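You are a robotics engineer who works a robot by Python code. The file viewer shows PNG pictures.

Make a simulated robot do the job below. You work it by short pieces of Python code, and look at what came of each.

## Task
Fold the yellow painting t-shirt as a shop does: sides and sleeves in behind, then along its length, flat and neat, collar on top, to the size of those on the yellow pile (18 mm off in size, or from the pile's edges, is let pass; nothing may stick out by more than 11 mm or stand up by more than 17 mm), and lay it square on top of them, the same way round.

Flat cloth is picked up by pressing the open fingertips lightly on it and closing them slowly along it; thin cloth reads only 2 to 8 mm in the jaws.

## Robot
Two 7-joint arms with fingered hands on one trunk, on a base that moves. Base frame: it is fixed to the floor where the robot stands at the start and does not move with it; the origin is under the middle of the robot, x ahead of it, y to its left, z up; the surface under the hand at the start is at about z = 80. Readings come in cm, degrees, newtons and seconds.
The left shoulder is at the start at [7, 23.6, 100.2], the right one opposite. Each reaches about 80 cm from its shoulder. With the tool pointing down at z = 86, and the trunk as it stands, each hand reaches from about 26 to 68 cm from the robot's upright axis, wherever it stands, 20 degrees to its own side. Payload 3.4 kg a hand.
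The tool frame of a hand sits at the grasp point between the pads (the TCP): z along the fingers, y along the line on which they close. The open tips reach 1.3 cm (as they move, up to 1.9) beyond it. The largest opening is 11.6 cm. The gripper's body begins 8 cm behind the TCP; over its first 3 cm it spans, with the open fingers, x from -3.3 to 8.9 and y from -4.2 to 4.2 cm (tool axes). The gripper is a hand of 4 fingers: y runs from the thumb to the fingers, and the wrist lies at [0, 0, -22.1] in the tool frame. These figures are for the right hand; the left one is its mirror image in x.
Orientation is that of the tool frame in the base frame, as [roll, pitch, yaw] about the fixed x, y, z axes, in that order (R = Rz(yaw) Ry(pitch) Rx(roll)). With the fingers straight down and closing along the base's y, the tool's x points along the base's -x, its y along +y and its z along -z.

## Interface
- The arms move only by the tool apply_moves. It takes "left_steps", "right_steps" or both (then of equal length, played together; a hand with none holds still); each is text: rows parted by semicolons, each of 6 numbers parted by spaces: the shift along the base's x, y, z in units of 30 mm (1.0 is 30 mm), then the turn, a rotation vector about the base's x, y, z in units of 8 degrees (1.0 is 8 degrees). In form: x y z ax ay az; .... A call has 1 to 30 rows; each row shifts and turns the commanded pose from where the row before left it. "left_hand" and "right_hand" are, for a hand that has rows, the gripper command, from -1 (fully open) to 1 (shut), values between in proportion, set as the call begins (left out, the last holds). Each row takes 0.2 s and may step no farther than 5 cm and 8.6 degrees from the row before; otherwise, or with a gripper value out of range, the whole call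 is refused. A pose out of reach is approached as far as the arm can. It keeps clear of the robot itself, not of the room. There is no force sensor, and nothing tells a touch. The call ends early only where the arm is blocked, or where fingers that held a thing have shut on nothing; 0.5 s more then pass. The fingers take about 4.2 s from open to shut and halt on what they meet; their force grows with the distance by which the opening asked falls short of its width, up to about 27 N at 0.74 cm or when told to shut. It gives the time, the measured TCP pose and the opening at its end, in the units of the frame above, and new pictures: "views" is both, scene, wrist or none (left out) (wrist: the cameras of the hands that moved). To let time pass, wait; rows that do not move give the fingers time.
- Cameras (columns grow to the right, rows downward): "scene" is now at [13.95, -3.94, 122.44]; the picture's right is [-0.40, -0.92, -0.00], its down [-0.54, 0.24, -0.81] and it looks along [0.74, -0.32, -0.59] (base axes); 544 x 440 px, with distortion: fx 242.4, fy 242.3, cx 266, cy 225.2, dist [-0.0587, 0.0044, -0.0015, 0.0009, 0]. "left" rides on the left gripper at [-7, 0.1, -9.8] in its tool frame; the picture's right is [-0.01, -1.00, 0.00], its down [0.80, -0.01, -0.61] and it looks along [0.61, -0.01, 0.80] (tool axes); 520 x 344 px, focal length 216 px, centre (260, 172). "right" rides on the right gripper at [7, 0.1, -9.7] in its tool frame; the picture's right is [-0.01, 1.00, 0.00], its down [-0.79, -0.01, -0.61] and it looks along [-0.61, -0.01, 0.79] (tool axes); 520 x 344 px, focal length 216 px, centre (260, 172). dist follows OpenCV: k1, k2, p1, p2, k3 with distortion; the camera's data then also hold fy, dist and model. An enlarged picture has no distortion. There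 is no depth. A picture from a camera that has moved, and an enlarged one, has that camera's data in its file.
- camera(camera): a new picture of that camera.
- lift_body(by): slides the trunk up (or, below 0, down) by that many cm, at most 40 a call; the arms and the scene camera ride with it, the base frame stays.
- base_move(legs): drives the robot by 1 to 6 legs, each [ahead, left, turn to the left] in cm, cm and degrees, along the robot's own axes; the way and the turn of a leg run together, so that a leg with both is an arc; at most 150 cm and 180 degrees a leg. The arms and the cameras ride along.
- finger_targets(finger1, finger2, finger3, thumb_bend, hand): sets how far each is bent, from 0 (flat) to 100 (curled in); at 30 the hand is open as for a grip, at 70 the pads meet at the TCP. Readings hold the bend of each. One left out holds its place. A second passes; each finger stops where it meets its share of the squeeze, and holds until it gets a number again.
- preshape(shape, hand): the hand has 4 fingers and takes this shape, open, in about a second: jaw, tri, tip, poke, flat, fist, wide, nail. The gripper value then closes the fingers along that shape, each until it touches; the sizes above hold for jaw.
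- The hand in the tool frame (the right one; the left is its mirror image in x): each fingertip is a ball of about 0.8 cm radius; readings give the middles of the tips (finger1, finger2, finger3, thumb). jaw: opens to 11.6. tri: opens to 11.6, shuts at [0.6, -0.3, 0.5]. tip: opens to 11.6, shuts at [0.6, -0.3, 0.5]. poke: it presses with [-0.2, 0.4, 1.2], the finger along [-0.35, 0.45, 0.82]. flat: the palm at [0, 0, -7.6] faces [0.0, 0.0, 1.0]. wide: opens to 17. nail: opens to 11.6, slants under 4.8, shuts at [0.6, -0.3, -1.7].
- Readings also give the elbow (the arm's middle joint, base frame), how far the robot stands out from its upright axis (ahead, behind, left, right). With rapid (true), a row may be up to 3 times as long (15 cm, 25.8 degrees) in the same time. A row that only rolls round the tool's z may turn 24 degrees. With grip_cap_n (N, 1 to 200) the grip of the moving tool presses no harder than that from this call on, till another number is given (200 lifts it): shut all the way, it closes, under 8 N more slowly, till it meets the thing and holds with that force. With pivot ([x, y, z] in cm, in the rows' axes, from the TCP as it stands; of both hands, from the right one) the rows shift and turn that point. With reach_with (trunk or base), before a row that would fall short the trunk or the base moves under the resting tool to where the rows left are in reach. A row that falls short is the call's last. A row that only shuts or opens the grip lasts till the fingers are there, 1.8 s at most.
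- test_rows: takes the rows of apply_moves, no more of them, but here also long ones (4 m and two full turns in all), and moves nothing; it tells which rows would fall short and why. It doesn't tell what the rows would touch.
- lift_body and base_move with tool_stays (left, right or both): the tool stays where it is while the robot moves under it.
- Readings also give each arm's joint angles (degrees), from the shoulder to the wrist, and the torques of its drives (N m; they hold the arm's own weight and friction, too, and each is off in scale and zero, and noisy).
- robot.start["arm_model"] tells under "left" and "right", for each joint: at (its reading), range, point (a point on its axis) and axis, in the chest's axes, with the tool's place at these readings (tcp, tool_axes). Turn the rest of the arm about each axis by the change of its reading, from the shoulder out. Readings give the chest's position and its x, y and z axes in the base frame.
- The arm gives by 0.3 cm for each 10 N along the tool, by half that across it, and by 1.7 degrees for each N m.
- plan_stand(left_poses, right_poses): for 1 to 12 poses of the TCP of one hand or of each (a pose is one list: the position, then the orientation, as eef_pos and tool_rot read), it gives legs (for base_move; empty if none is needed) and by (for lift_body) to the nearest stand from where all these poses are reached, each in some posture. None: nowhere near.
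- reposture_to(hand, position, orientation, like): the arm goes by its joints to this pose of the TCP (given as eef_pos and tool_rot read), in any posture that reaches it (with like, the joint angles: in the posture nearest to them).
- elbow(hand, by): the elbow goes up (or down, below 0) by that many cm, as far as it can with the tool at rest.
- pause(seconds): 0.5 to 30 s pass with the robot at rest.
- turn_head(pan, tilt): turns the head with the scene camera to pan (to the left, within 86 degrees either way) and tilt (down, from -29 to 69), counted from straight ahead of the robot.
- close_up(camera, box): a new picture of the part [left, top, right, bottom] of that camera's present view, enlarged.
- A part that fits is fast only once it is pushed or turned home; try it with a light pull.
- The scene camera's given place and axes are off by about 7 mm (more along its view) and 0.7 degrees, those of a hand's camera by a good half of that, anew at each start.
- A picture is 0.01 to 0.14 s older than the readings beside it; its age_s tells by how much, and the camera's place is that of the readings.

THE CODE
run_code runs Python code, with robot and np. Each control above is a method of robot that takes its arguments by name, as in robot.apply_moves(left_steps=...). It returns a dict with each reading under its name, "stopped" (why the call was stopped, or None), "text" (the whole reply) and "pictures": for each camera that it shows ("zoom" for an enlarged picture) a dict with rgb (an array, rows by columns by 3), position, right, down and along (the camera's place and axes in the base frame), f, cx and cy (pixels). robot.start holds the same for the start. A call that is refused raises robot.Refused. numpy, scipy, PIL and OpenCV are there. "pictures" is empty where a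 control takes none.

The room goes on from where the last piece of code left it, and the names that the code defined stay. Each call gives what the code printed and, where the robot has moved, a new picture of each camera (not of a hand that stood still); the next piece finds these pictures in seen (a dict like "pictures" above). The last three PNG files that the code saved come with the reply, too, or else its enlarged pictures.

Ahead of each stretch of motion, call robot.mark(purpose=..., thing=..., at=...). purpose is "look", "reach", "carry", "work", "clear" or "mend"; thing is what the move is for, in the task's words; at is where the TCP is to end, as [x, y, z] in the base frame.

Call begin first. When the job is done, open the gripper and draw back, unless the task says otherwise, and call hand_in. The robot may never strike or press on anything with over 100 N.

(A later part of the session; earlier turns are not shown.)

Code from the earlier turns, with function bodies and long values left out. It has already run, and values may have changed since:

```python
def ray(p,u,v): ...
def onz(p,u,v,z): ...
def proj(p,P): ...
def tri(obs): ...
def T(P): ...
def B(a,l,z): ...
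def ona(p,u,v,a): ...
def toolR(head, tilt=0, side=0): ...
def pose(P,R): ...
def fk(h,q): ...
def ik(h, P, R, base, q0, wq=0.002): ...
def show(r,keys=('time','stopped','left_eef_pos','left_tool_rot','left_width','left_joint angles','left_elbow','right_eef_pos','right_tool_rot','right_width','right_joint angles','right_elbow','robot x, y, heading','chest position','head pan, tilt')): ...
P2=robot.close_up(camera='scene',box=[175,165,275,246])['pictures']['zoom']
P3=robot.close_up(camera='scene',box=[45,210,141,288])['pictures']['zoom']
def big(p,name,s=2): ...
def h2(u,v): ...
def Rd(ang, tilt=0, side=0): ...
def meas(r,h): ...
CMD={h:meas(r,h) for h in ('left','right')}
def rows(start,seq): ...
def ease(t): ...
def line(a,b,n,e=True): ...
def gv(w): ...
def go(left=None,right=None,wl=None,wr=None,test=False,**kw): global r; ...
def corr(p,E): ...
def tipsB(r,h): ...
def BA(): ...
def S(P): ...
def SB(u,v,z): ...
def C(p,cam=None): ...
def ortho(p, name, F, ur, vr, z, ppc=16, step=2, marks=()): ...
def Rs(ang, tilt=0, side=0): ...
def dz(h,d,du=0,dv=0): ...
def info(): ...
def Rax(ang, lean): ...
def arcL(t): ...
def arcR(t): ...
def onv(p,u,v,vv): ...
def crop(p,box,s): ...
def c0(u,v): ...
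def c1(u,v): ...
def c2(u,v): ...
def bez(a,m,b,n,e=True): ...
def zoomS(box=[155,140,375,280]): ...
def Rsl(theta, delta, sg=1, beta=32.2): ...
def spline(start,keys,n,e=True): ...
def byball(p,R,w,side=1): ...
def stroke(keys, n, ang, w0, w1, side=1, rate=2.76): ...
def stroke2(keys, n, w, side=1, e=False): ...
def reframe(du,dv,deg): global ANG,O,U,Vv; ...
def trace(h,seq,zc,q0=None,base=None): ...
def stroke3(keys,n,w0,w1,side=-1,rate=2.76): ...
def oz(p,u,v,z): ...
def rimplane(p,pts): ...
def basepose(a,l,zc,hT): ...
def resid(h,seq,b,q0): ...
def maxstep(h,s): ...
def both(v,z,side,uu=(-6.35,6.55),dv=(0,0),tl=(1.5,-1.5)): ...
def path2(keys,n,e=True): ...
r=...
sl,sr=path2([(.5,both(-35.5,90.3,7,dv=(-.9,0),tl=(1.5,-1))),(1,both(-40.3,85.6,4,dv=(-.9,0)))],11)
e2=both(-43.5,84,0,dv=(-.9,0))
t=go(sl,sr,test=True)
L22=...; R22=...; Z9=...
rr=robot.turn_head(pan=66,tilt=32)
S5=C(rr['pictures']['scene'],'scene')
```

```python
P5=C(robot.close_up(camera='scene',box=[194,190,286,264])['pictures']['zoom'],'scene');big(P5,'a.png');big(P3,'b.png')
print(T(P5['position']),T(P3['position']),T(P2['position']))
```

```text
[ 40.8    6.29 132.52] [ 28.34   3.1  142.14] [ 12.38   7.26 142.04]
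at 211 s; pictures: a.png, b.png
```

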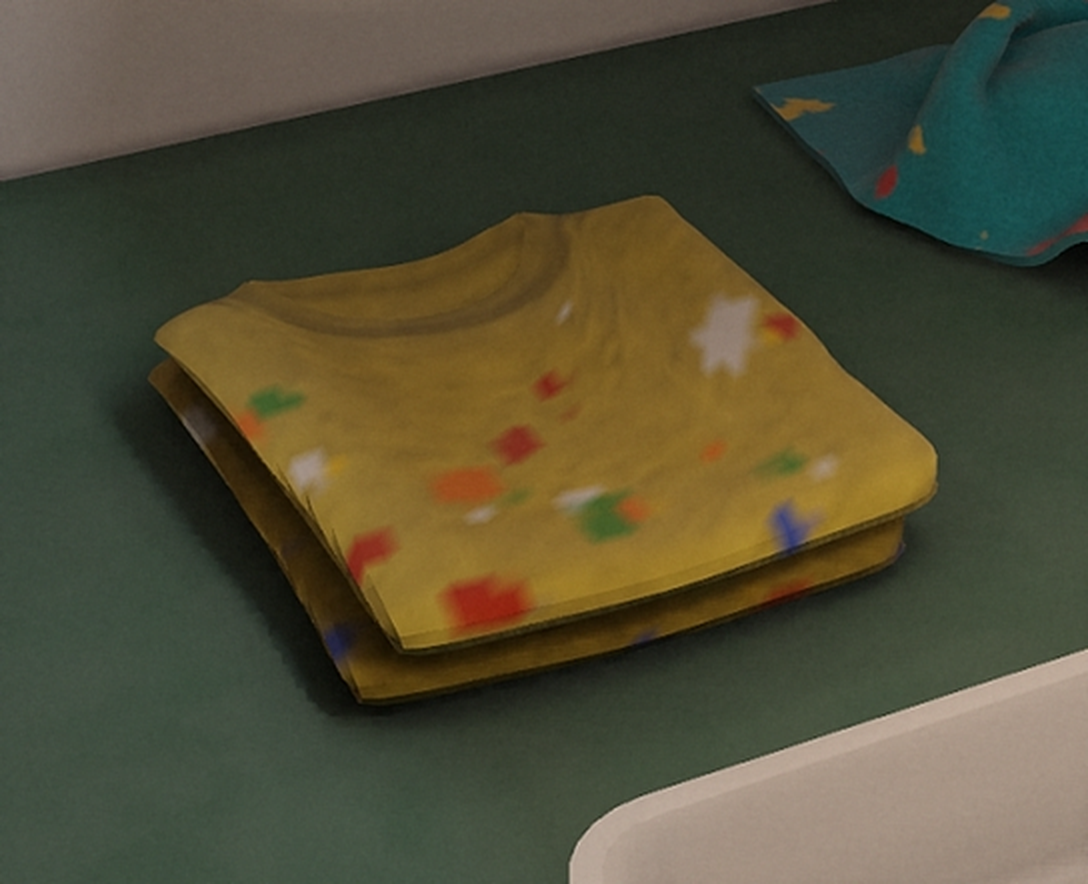

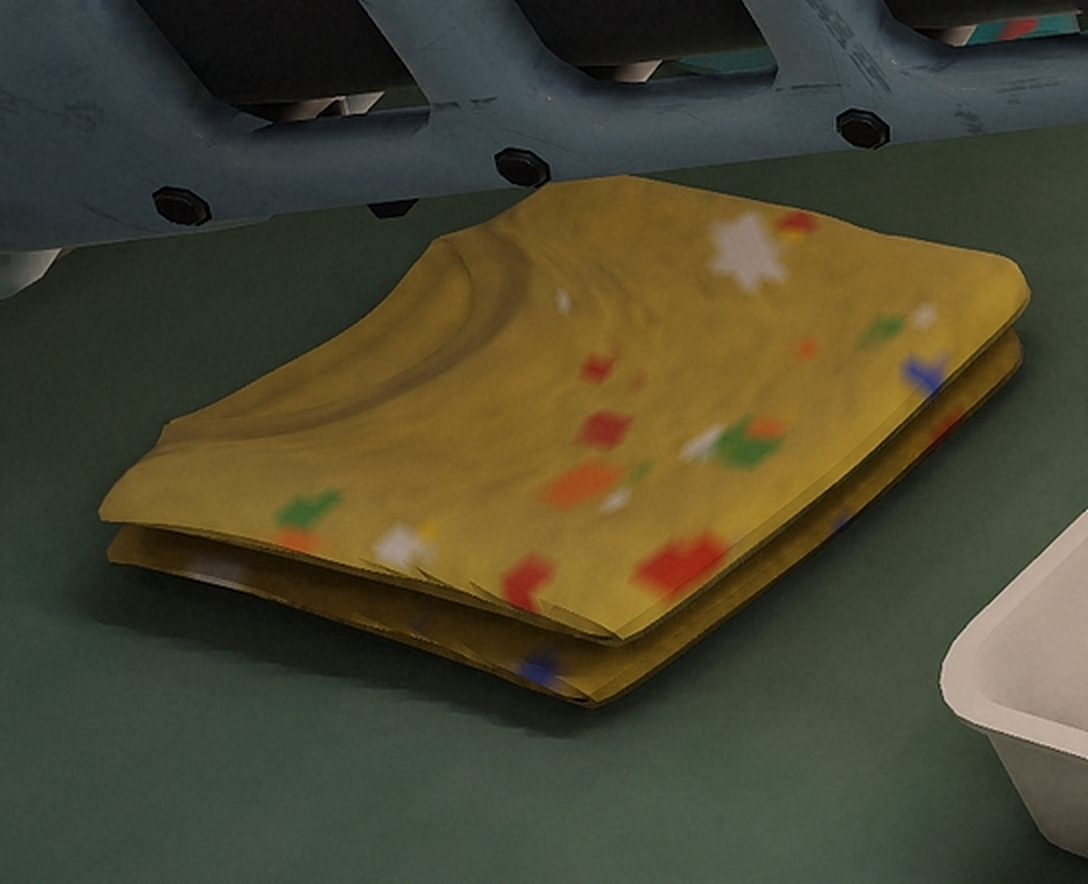

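```python
print(P5['rgb'].shape,P3['rgb'].shape,T(P5['position']),T(P3['position']))
```

```text
(442, 544, 3) (442, 544, 3) [ 40.8    6.29 132.52] [ 28.34   3.1  142.14]
at 211 s; pictures: none, as the robot has not moved
```

```python
pts={'nearcollar':((249,281),(165,425)),'farcollar':((520,213),(435,240)),'nearleft':((155,337),(99,516)),'farleft':((655,196),(630,175)),'nearrighttop':((403,647),(621,638)),'nearrightbot':((362,700),(594,707)),'farright':((936,480),(1029,290)),'orange':((712,452),(806,349)),'star':((728,335),(748,250)),'smallwhite':((565,312),(563,301))}
P3c=C(P3)
for k,(a,b) in pts.items():
    X,e=tri([(P5,*h2(*a)),(P3c,*h2(*b))]);print(k,T(X),e,'| P5 z83.3',T(onz(P5,*h2(*a),83.3)),'P3',T(onz(P3c,*h2(*b),83.3)))
ortho(P5,'o5.png',B,(54,84),(66,100),83.3,ppc=24)
ortho(P3c,'o3.png',B,(54,84),(66,100),83.3,ppc=24)
big(P5,'p5.png')
```

```text
nearcollar [63.04 96.06 82.34] [0.03, 0.03] | P5 z83.3 [62.64 94.41 83.3 ] P3 [62.45 94.51 83.3 ]
farcollar [73.58 96.13 82.42] [0.02, 0.02] | P5 z83.3 [73.03 94.58 83.3 ] P3 [72.89 94.71 83.3 ]
nearleft [58.7  92.59 83.08] [0.04, 0.04] | P5 z83.3 [58.59 92.15 83.3 ] P3 [58.62 92.31 83.3 ]
farleft [72.51 80.82 90.25] [0.18, 0.18] | P5 z83.3 [77.97 93.42 83.3 ] P3 [78.24 91.07 83.3 ]
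nearrighttop [60.05 71.72 82.98] [0.02, 0.02] | P5 z83.3 [59.9  71.26 83.3 ] P3 [59.89 71.37 83.3 ]
nearrightbot [59.11 73.47 80.14] [0.02, 0.02] | P5 z83.3 [58.01 69.44 83.3 ] P3 [57.51 69.82 83.3 ]
farright [77.77 71.7  83.09] [0.12, 0.12] | P5 z83.3 [77.75 71.59 83.3 ] P3 [77.45 71.3  83.3 ]
orange [72.19 76.27 83.46] [0.05, 0.05] | P5 z83.3 [72.25 76.44 83.3 ] P3 [72.37 76.54 83.3 ]
star [75.77 82.52 83.58] [0.06, 0.06] | P5 z83.3 [75.91 82.87 83.3 ] P3 [76.07 82.99 83.3 ]
smallwhite [71.6  86.92 83.38] [0.03, 0.03] | P5 z83.3 [71.63 87.01 83.3 ] P3 [71.69 87.07 83.3 ]
at 211 s; pictures: o5.png, o3.png, p5.png
```

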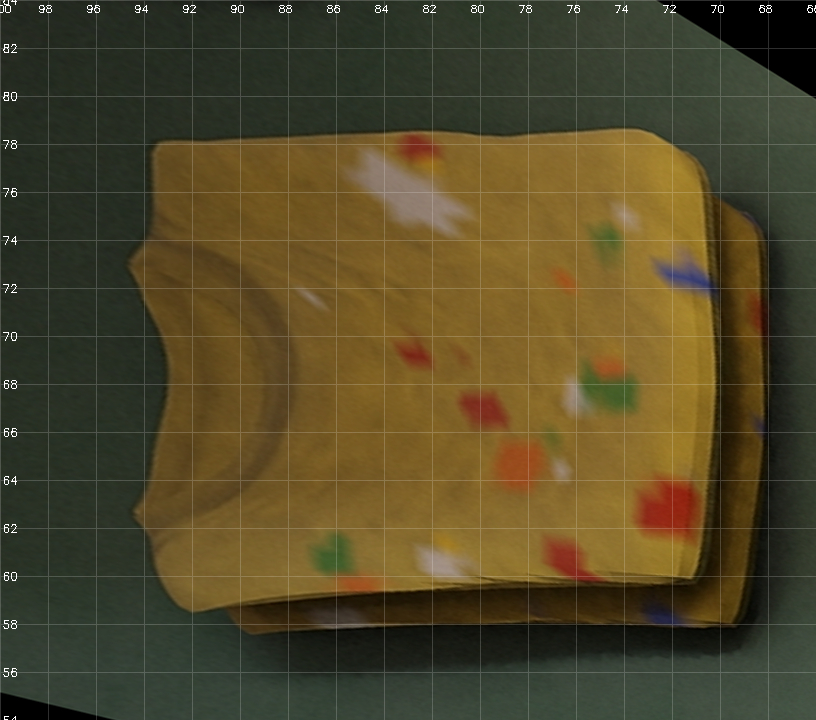

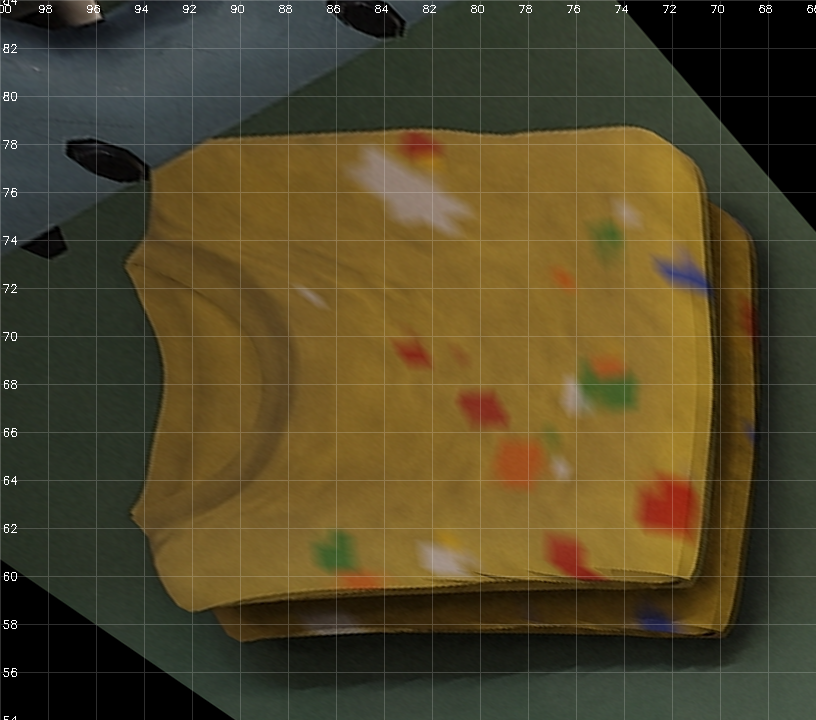

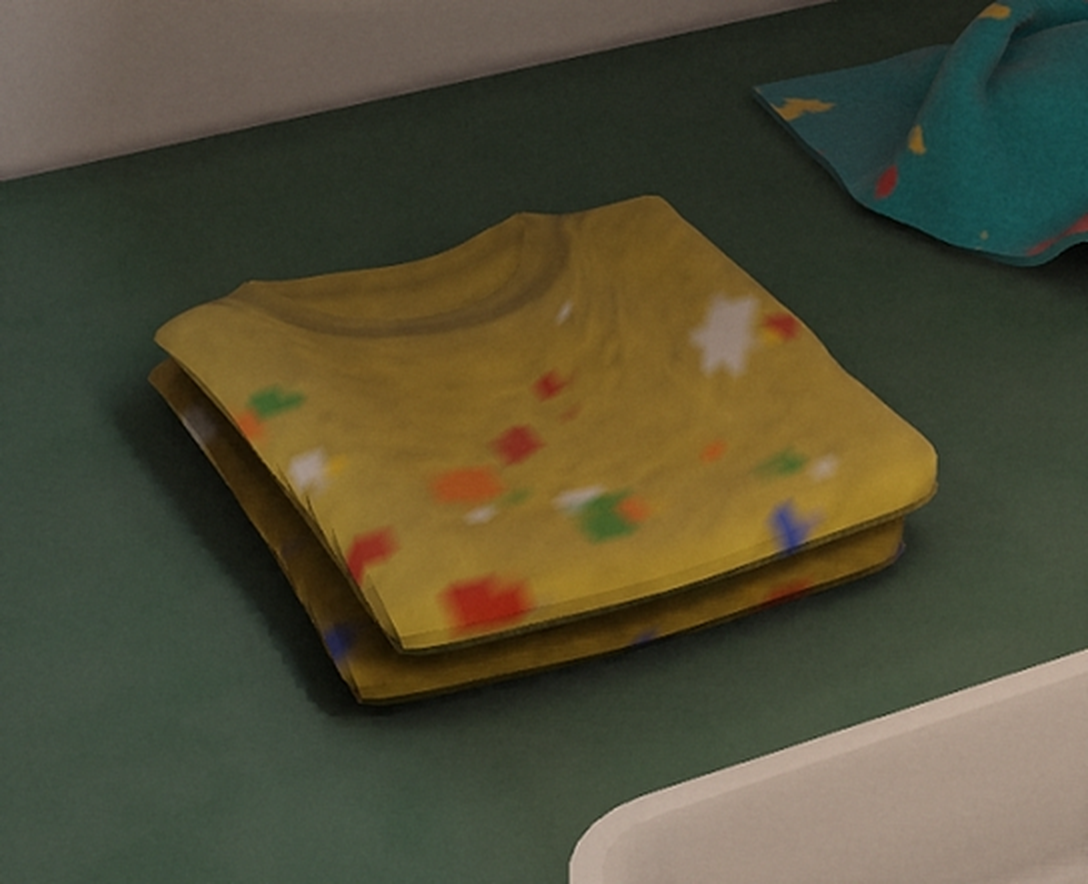

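```python
robot.mark(purpose='look',thing='yellow painting t-shirt',at=list(map(float,CMD['left'][0])))
r=robot.turn_head(pan=0,tilt=64)
Z=zoomS([170,130,430,330]);big(Z,'z.png')
pl=C(robot.camera(camera='left')['pictures']['left'],'left');pr=C(robot.camera(camera='right')['pictures']['right'],'right')
big(pl,'l.png');big(pr,'r.png')
print(S(CMD['left'][0]),S(CMD['right'][0]),S(pl['position']),S(pr['position']),S(Z['position']))
print(tipsB(r,'left'),tipsB(r,'right'))
```

```text
[ -6.35 -41.2   85.6 ] [  6.55 -40.3   85.6 ] [  0.52 -42.01  95.67] [ 13.77 -40.76  95.3 ] [-27.86 -26.05 128.01]
[[ 56.84 -35.8   85.5 ]
 [ 53.29 -34.52  85.28]
 [ 52.66 -36.01  85.48]
 [ 56.19 -37.4   85.41]] [[ 67.88 -42.76  85.2 ]
 [ 64.76 -40.48  85.17]
 [ 65.34 -38.91  85.04]
 [ 68.33 -41.34  85.44]]
at 213 s; pictures: scene, z.png, l.png, r.png
```

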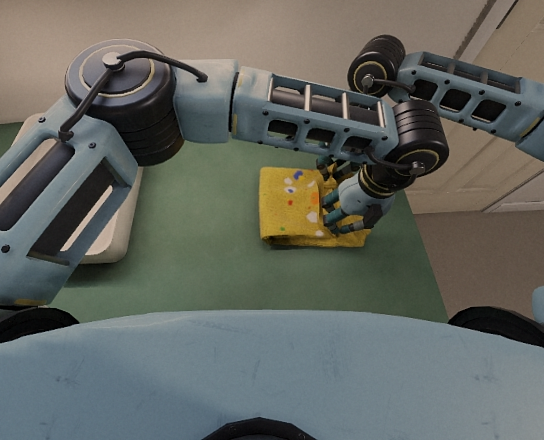

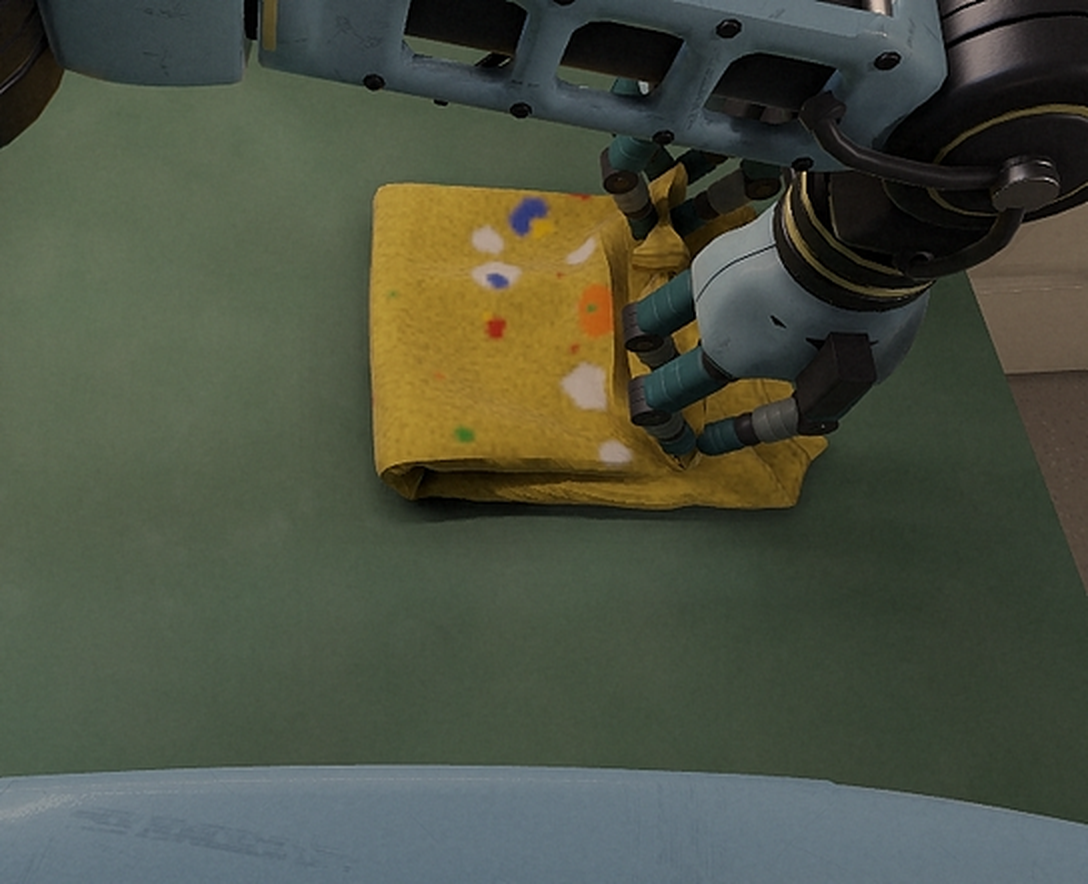

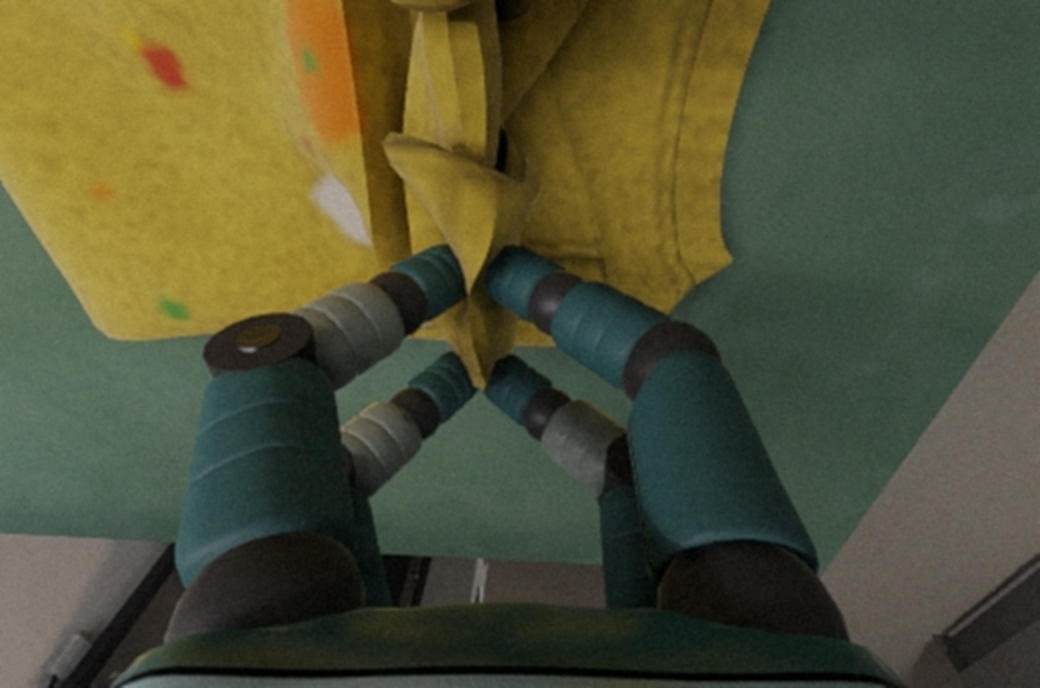

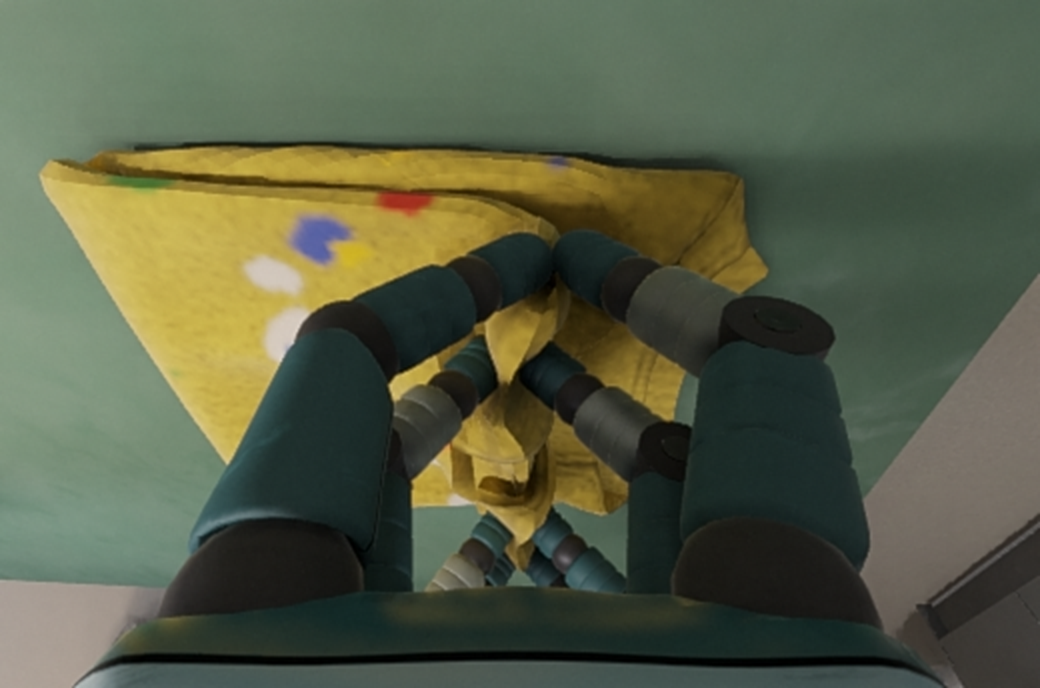

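```python
z1=C(robot.close_up(camera='left',box=[160,0,330,200])['pictures']['zoom'],'left');big(z1,'l.png')
z2=C(robot.close_up(camera='right',box=[180,100,340,300])['pictures']['zoom'],'right');big(z2,'r.png')
z3=zoomS([290,155,380,255]);big(z3,'z.png')
```

```text
at 213 s; pictures: l.png, r.png, z.png
```

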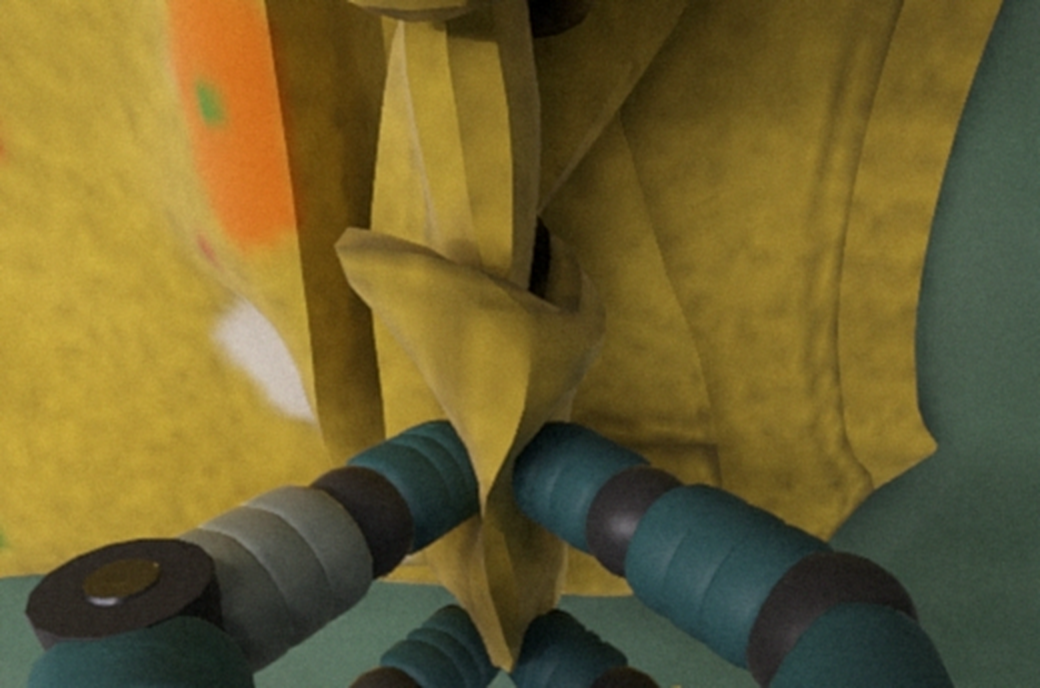

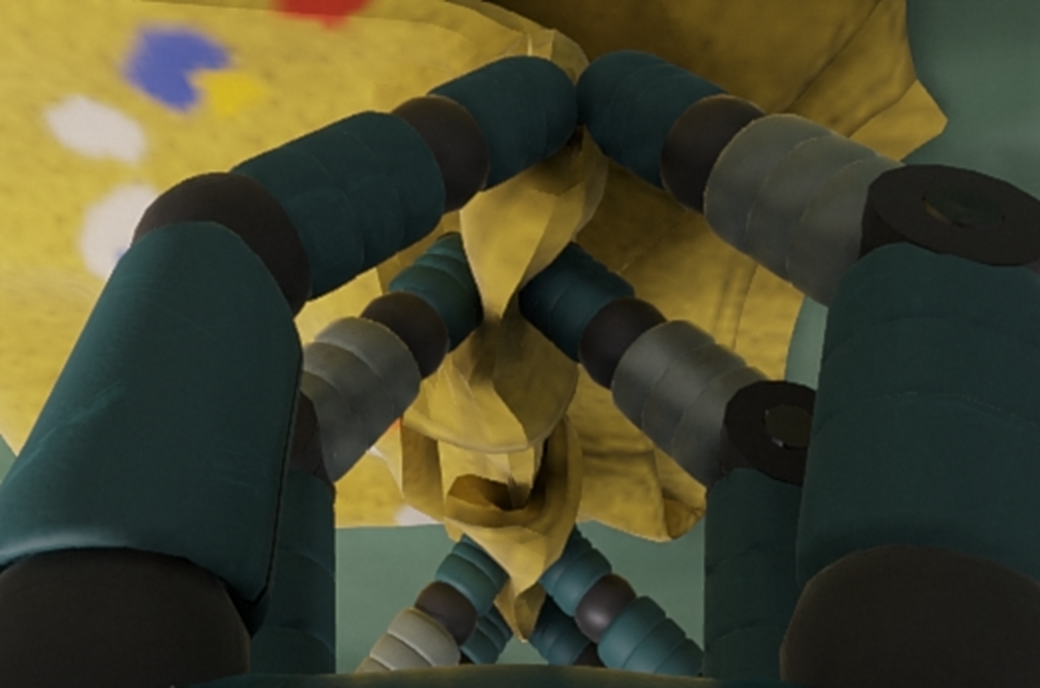

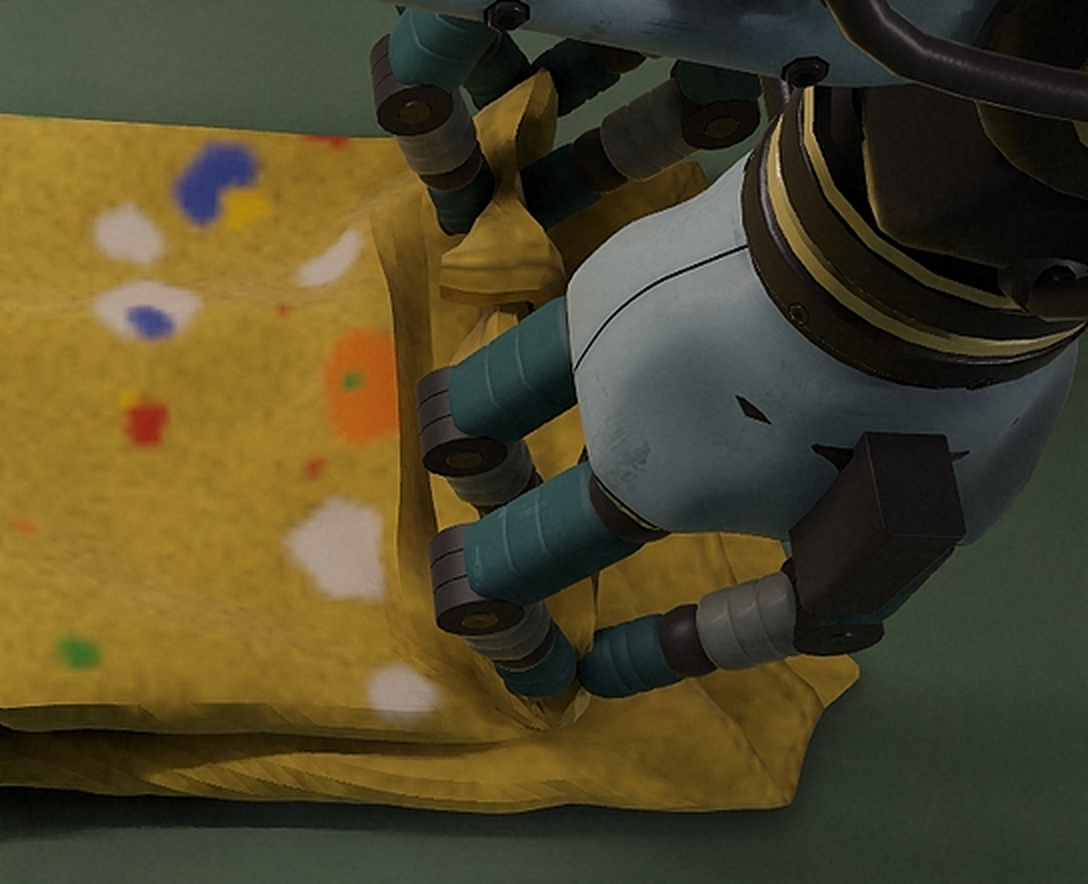

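```python
print(r['left_joints'] if 'left_joints' in r else [k for k in r.keys()])
for side in (0,-8,-14):
    sl,sr=path2([(0.4,both(-42.8,83.8,side*.5,dv=(-.9,0))),(1,both(-48.5,83.9,side,dv=(-.9,0)))],12)
    print(side);t=go(sl,sr,test=True)
print([S(t) for t in tipsB(r,'left')],[S(t) for t in tipsB(r,'right')])
```

```text
['stopped', 'text', 'time', 'left_eef_pos', 'left_tool_rot', 'left_width', 'left_shape', 'left_bend', 'left_fingertips', 'left_joint angles', 'left_joint torques', 'left_elbow', 'right_eef_pos', 'right_tool_rot', 'right_width', 'right_shape', 'right_bend', 'right_fingertips', 'right_joint angles', 'right_joint torques', 'right_elbow', 'trunk travel left (down, up)', 'robot x, y, heading', 'stands out', 'chest position', 'chest axes', 'head pan, tilt', 'pictures']
0
left hand would fall short: row 8, 9, 10, 11, 12 (row 8: joint 2 at its end (1 is at the shoulder); short by 0.5 cm and 0.0 degrees; no clear posture reaches the last pose from here; it does with the base 0.0 cm ahead and -10.0 to the left; it does with the tool turned by [-14.0, 5.0, 0.0] degrees about the base axes; with reach_with the robot looks for a place from which the rows are in reach)
left fingertips at the last pose, as now bent (base frame): [[53.9, -43.4, 83.7], [50.3, -42.1, 83.6], [49.7, -43.6, 83.8], [53.2, -45.0, 83.7]]
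right fingertips at the last pose, as now bent (base frame): [[64.9, -50.5, 83.6], [61.8, -48.2, 83.5], [62.3, -46.7, 83.2], [65.4, -49.0, 83.6]]
-8
left hand would fall short: row 12 (row 12: joint 2 at its end (1 is at the shoulder); short by 0.5 cm and 0.0 degrees; no clear posture reaches the last pose from here; it does with the base 0.0 cm ahead and -10.0 to the left; it does with the tool turned by [-14.0, 5.0, 0.0] degrees about the base axes; with reach_with the robot looks for a place from which the rows are in reach)
left fingertips at the last pose, as now bent (base frame): [[53.8, -43.5, 83.4], [50.3, -42.1, 83.3], [49.7, -43.6, 83.7], [53.2, -45.1, 83.6]]
right fingertips at the last pose, as now bent (base frame): [[64.9, -50.5, 83.9], [61.7, -48.2, 83.6], [62.3, -46.8, 83.1], [65.4, -49.1, 83.7]]
-14
every row is in reach
left fingertips at the last pose, as now bent (base frame): [[53.8, -43.5, 83.2], [50.3, -42.2, 83.1], [49.7, -43.6, 83.7], [53.2, -45.1, 83.6]]
right fingertips at the last pose, as now bent (base frame): [[64.9, -50.5, 84.0], [61.7, -48.2, 83.7], [62.3, -46.9, 83.0], [65.4, -49.1, 83.7]]
[array([ -4.41, -39.32,  85.5 ]), array([ -8.18, -39.4 ,  85.28]), array([ -8.23, -41.01,  85.48]), array([ -4.43, -41.04,  85.41])] [array([  8.4 , -41.83,  85.2 ]), array([  4.67, -40.83,  85.17]), array([  4.64, -39.16,  85.04]), array([  8.31, -40.35,  85.44])]
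at 213 s; pictures: scene
```

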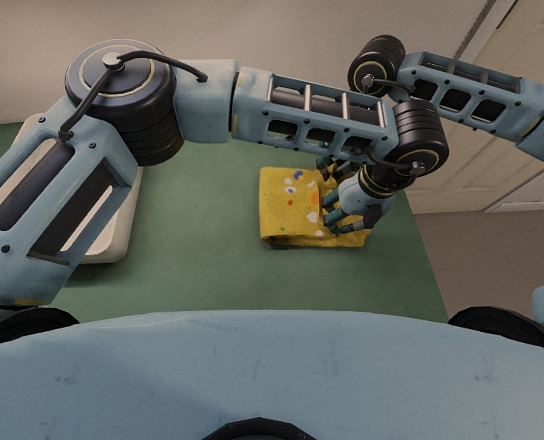

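```python
sl,sr=path2([(0.5,both(-41.9,85.0,-4,dv=(-.9,0))),(1,both(-42.6,83.7,-12,dv=(-.9,0)))],6)
print(maxstep('left',sl),maxstep('right',sr))
robot.mark(purpose='work',thing='yellow painting t-shirt (length fold)',at=list(map(float,sl[-1][0])))
go(sl,sr,views='none')
Z=zoomS([230,130,410,280]);big(Z,'z.png')
pl=C(robot.camera(camera='left')['pictures']['left'],'left');pr=C(robot.camera(camera='right')['pictures']['right'],'right')
big(pl,'l.png');big(pr,'r.png')
print([S(t) for t in tipsB(r,'left')],[S(t) for t in tipsB(r,'right')])
```

```text
(np.float64(0.65102474607345), np.float64(3.3779673888301525)) (np.float64(0.65102474607345), np.float64(3.3779673888301525))
left T [ 62.57 -21.6   83.73] err [-0.06 -0.06  0.03] rot err [ 0.44  0.01 -0.09] w 0.15 bend [63.0, 63.0, 75.0, 70.0]
right T [ 75.53 -21.46  83.68] err [-0.02  0.09 -0.02] rot err [0.09 0.22 0.13] w 0.0 bend [65.0, 71.0, 68.0, 71.0]
[array([ -4.48, -41.88,  83.16]), array([ -8.24, -41.84,  82.92]), array([ -8.36, -43.34,  83.47]), array([ -4.5 , -43.39,  83.47])] [array([  8.37, -44.06,  83.65]), array([  4.66, -43.21,  83.41]), array([  4.63, -41.64,  82.83]), array([  8.29, -42.67,  83.53])]
at 215 s; pictures: scene, right, left, z.png, l.png, r.png
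```

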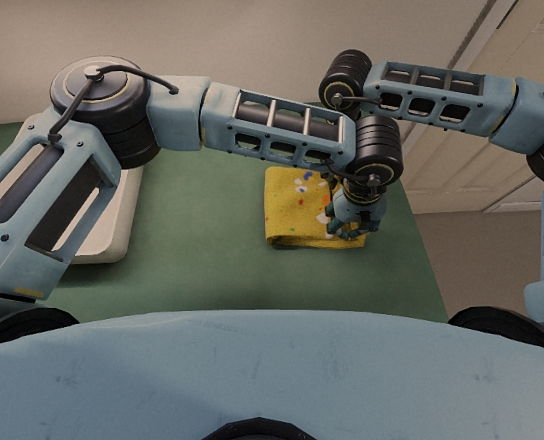

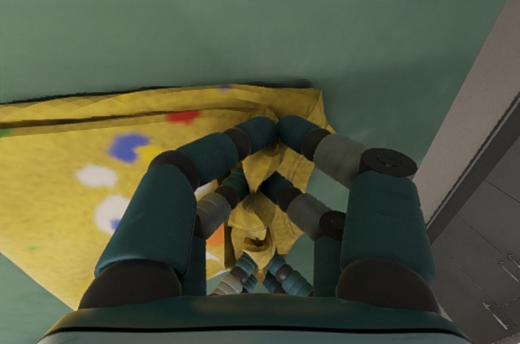

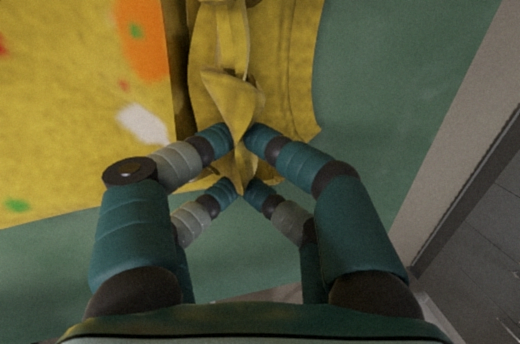

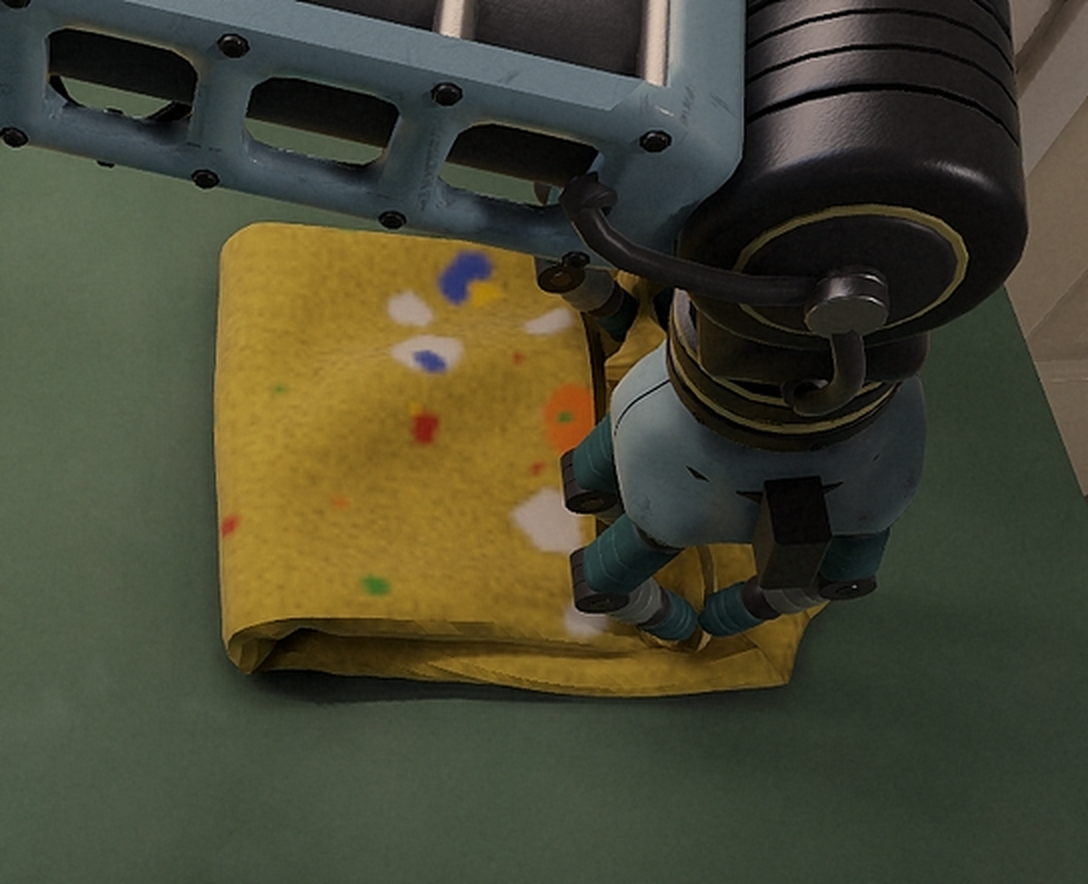

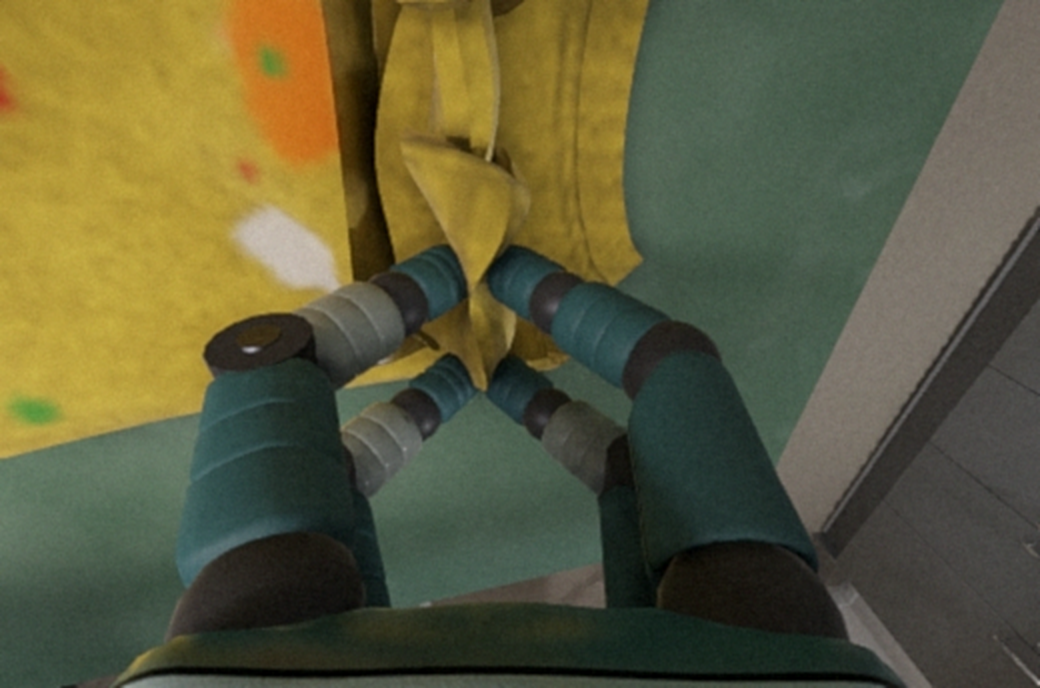

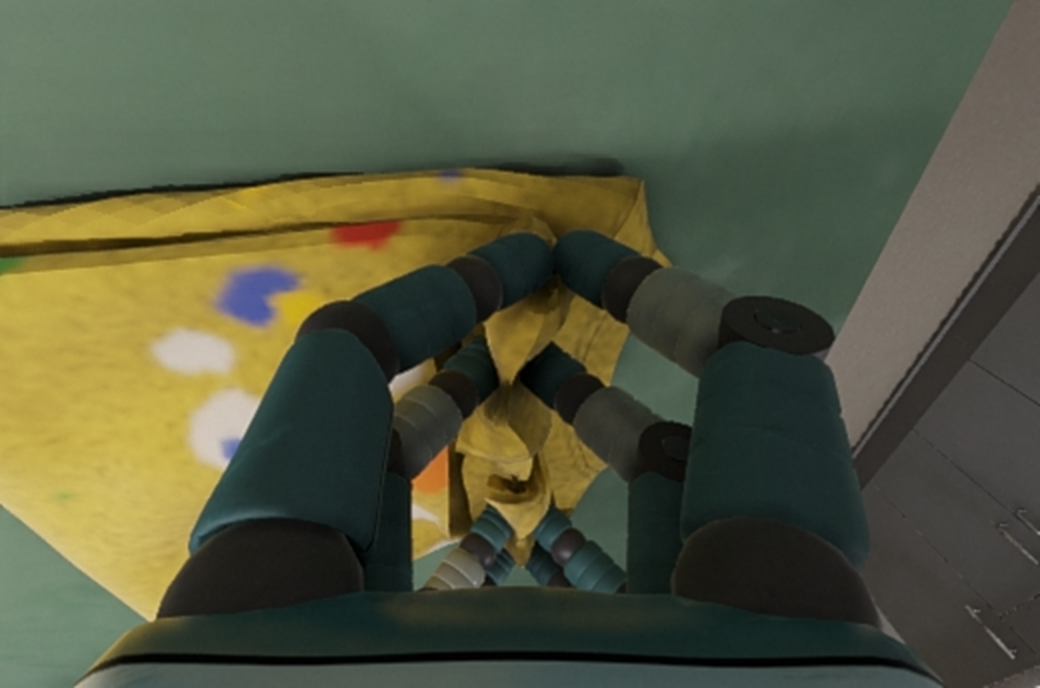

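```python
for nm,p in {'fold near':(224,640),'fold mid':(214,420),'fold far':(221,255),'near corner bottom':(245,672),'shoulder':(790,683),'collar tip':(826,603)}.items():
    print(nm,[S(onz(Z,*h2(*p),z)).round(2) for z in (80.3,81.5,82.5)])
for nm,a,b in [('orange green dot',(565,417),(270,60)),('white big',(550,520),(288,248)),('green',(375,586),(33,410)),('red small',(537,468),(248,170))]:
    X,e=tri([(Z,*h2(*a)),(pl,*h2(*b))]);print(nm,S(X),e)
for nm,a,b in [('blue',(468,275),(255,292)),('white',(410,308),(193,352))]:
    X,e=tri([(Z,*h2(*a)),(pr,*h2(*b))]);print(nm,S(X),e)
for p in [(322,0),(340,150),(352,270),(377,150),(400,140)]:
    print(p,[S(onz(pl,*h2(*p),z)).round(2) for z in (82.5,83.5,84.5)])
print([S(onz(Z,*h2(592,410),z)).round(2) for z in (82.5,83.5,84.5)])
```

```text
fold near [array([ -7.97, -25.79,  80.3 ]), array([ -8.47, -25.79,  81.5 ]), array([ -8.89, -25.8 ,  82.5 ])]
fold mid [array([  1.58, -25.35,  80.3 ]), array([  0.84, -25.36,  81.5 ]), array([  0.23, -25.38,  82.5 ])]
fold far [array([  9.83, -25.59,  80.3 ]), array([  8.89, -25.6 ,  81.5 ]), array([  8.1 , -25.61,  82.5 ])]
near corner bottom [array([ -9.24, -26.56,  80.3 ]), array([ -9.71, -26.55,  81.5 ]), array([-10.1 , -26.54,  82.5 ])]
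shoulder [array([ -9.62, -46.5 ,  80.3 ]), array([-10.08, -45.99,  81.5 ]), array([-10.46, -45.56,  82.5 ])]
collar tip [array([ -6.41, -48.41,  80.3 ]), array([ -6.95, -47.85,  81.5 ]), array([ -7.4 , -47.38,  82.5 ])]
orange green dot [  0.07 -38.75  82.94] [0.07, 0.07]
white big [ -3.99 -37.86  82.34] [0.01, 0.01]
green [ -7.3  -31.16  83.54] [0.06, 0.06]
red small [ -1.98 -37.58  82.61] [0.08, 0.08]
blue [  7.58 -35.58  81.99] [0.15, 0.15]
white [  5.9  -33.22  81.96] [0.05, 0.05]
(322, 0) [array([  0.97, -39.91,  82.5 ]), array([  0.93, -40.05,  83.5 ]), array([  0.89, -40.2 ,  84.5 ])]
(340, 150) [array([ -1.69, -39.65,  82.5 ]), array([ -1.49, -39.82,  83.5 ]), array([ -1.3 , -39.99,  84.5 ])]
(352, 270) [array([ -4.64, -39.31,  82.5 ]), array([ -4.18, -39.51,  83.5 ]), array([ -3.72, -39.71,  84.5 ])]
(377, 150) [array([ -1.71, -40.46,  82.5 ]), array([ -1.51, -40.55,  83.5 ]), array([ -1.31, -40.65,  84.5 ])]
(400, 140) [array([ -1.51, -41.  ,  82.5 ]), array([ -1.33, -41.05,  83.5 ]), array([ -1.15, -41.1 ,  84.5 ])]
[array([  0.71, -39.9 ,  82.5 ]), array([  0.08, -39.59,  83.5 ]), array([ -0.55, -39.29,  84.5 ])]
at 215 s; pictures: none, as the robot has not moved
```

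```python
sl,sr=path2([(0.35,both(-44.2,83.9,-14,dv=(-.3,0))),(0.7,both(-46.6,84.0,-14,dv=(0,0))),(1,both(-48.6,84.1,-14,dv=(0,0)))],13)
t=go(sl,sr,test=True)
if 'every row is in reach' in t['text']:
    robot.mark(purpose='work',thing='yellow painting t-shirt (lay the hem flat)',at=list(map(float,sl[-1][0])))
    go(sl,sr,wl=3.5,wr=3.5,views='none')
    Z=zoomS([230,130,410,280]);big(Z,'z.png')
    pl=C(robot.camera(camera='left')['pictures']['left'],'left');pr=C(robot.camera(camera='right')['pictures']['right'],'right')
    big(pl,'l.png');big(pr,'r.png')
    print([S(t) for t in tipsB(r,'left')],[S(t) for t in tipsB(r,'right')])
```

```text
every row is in reach
left fingertips at the last pose, as now bent (base frame): [[54.0, -42.9, 83.5], [50.5, -41.4, 83.3], [50.0, -42.9, 83.8], [53.5, -44.3, 83.8]]
right fingertips at the last pose, as now bent (base frame): [[64.9, -50.6, 84.2], [61.7, -48.3, 83.9], [62.2, -46.9, 83.2], [65.3, -49.2, 83.9]]
left T [ 62.26 -26.67  84.08] err [-0.   -0.04 -0.02] rot err [ 0.19  0.2  -0.14] w 3.5 bend [57.0, 58.0, 58.0, 58.0]
right T [ 75.1  -27.47  84.09] err [-0.04  0.06 -0.01] rot err [0.06 0.13 0.18] w 3.51 bend [58.0, 58.0, 58.0, 58.0]
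[array([ -4.48, -46.26,  82.93]), array([ -8.16, -46.21,  82.92]), array([ -8.24, -51.13,  84.21]), array([ -4.41, -51.27,  84.31])] [array([  8.41, -51.03,  84.24]), array([  4.55, -51.23,  84.26]), array([  4.58, -46.21,  83.19]), array([  8.33, -46.3 ,  82.98])]
at 218 s; pictures: scene, right, left, z.png, l.png, r.png
```

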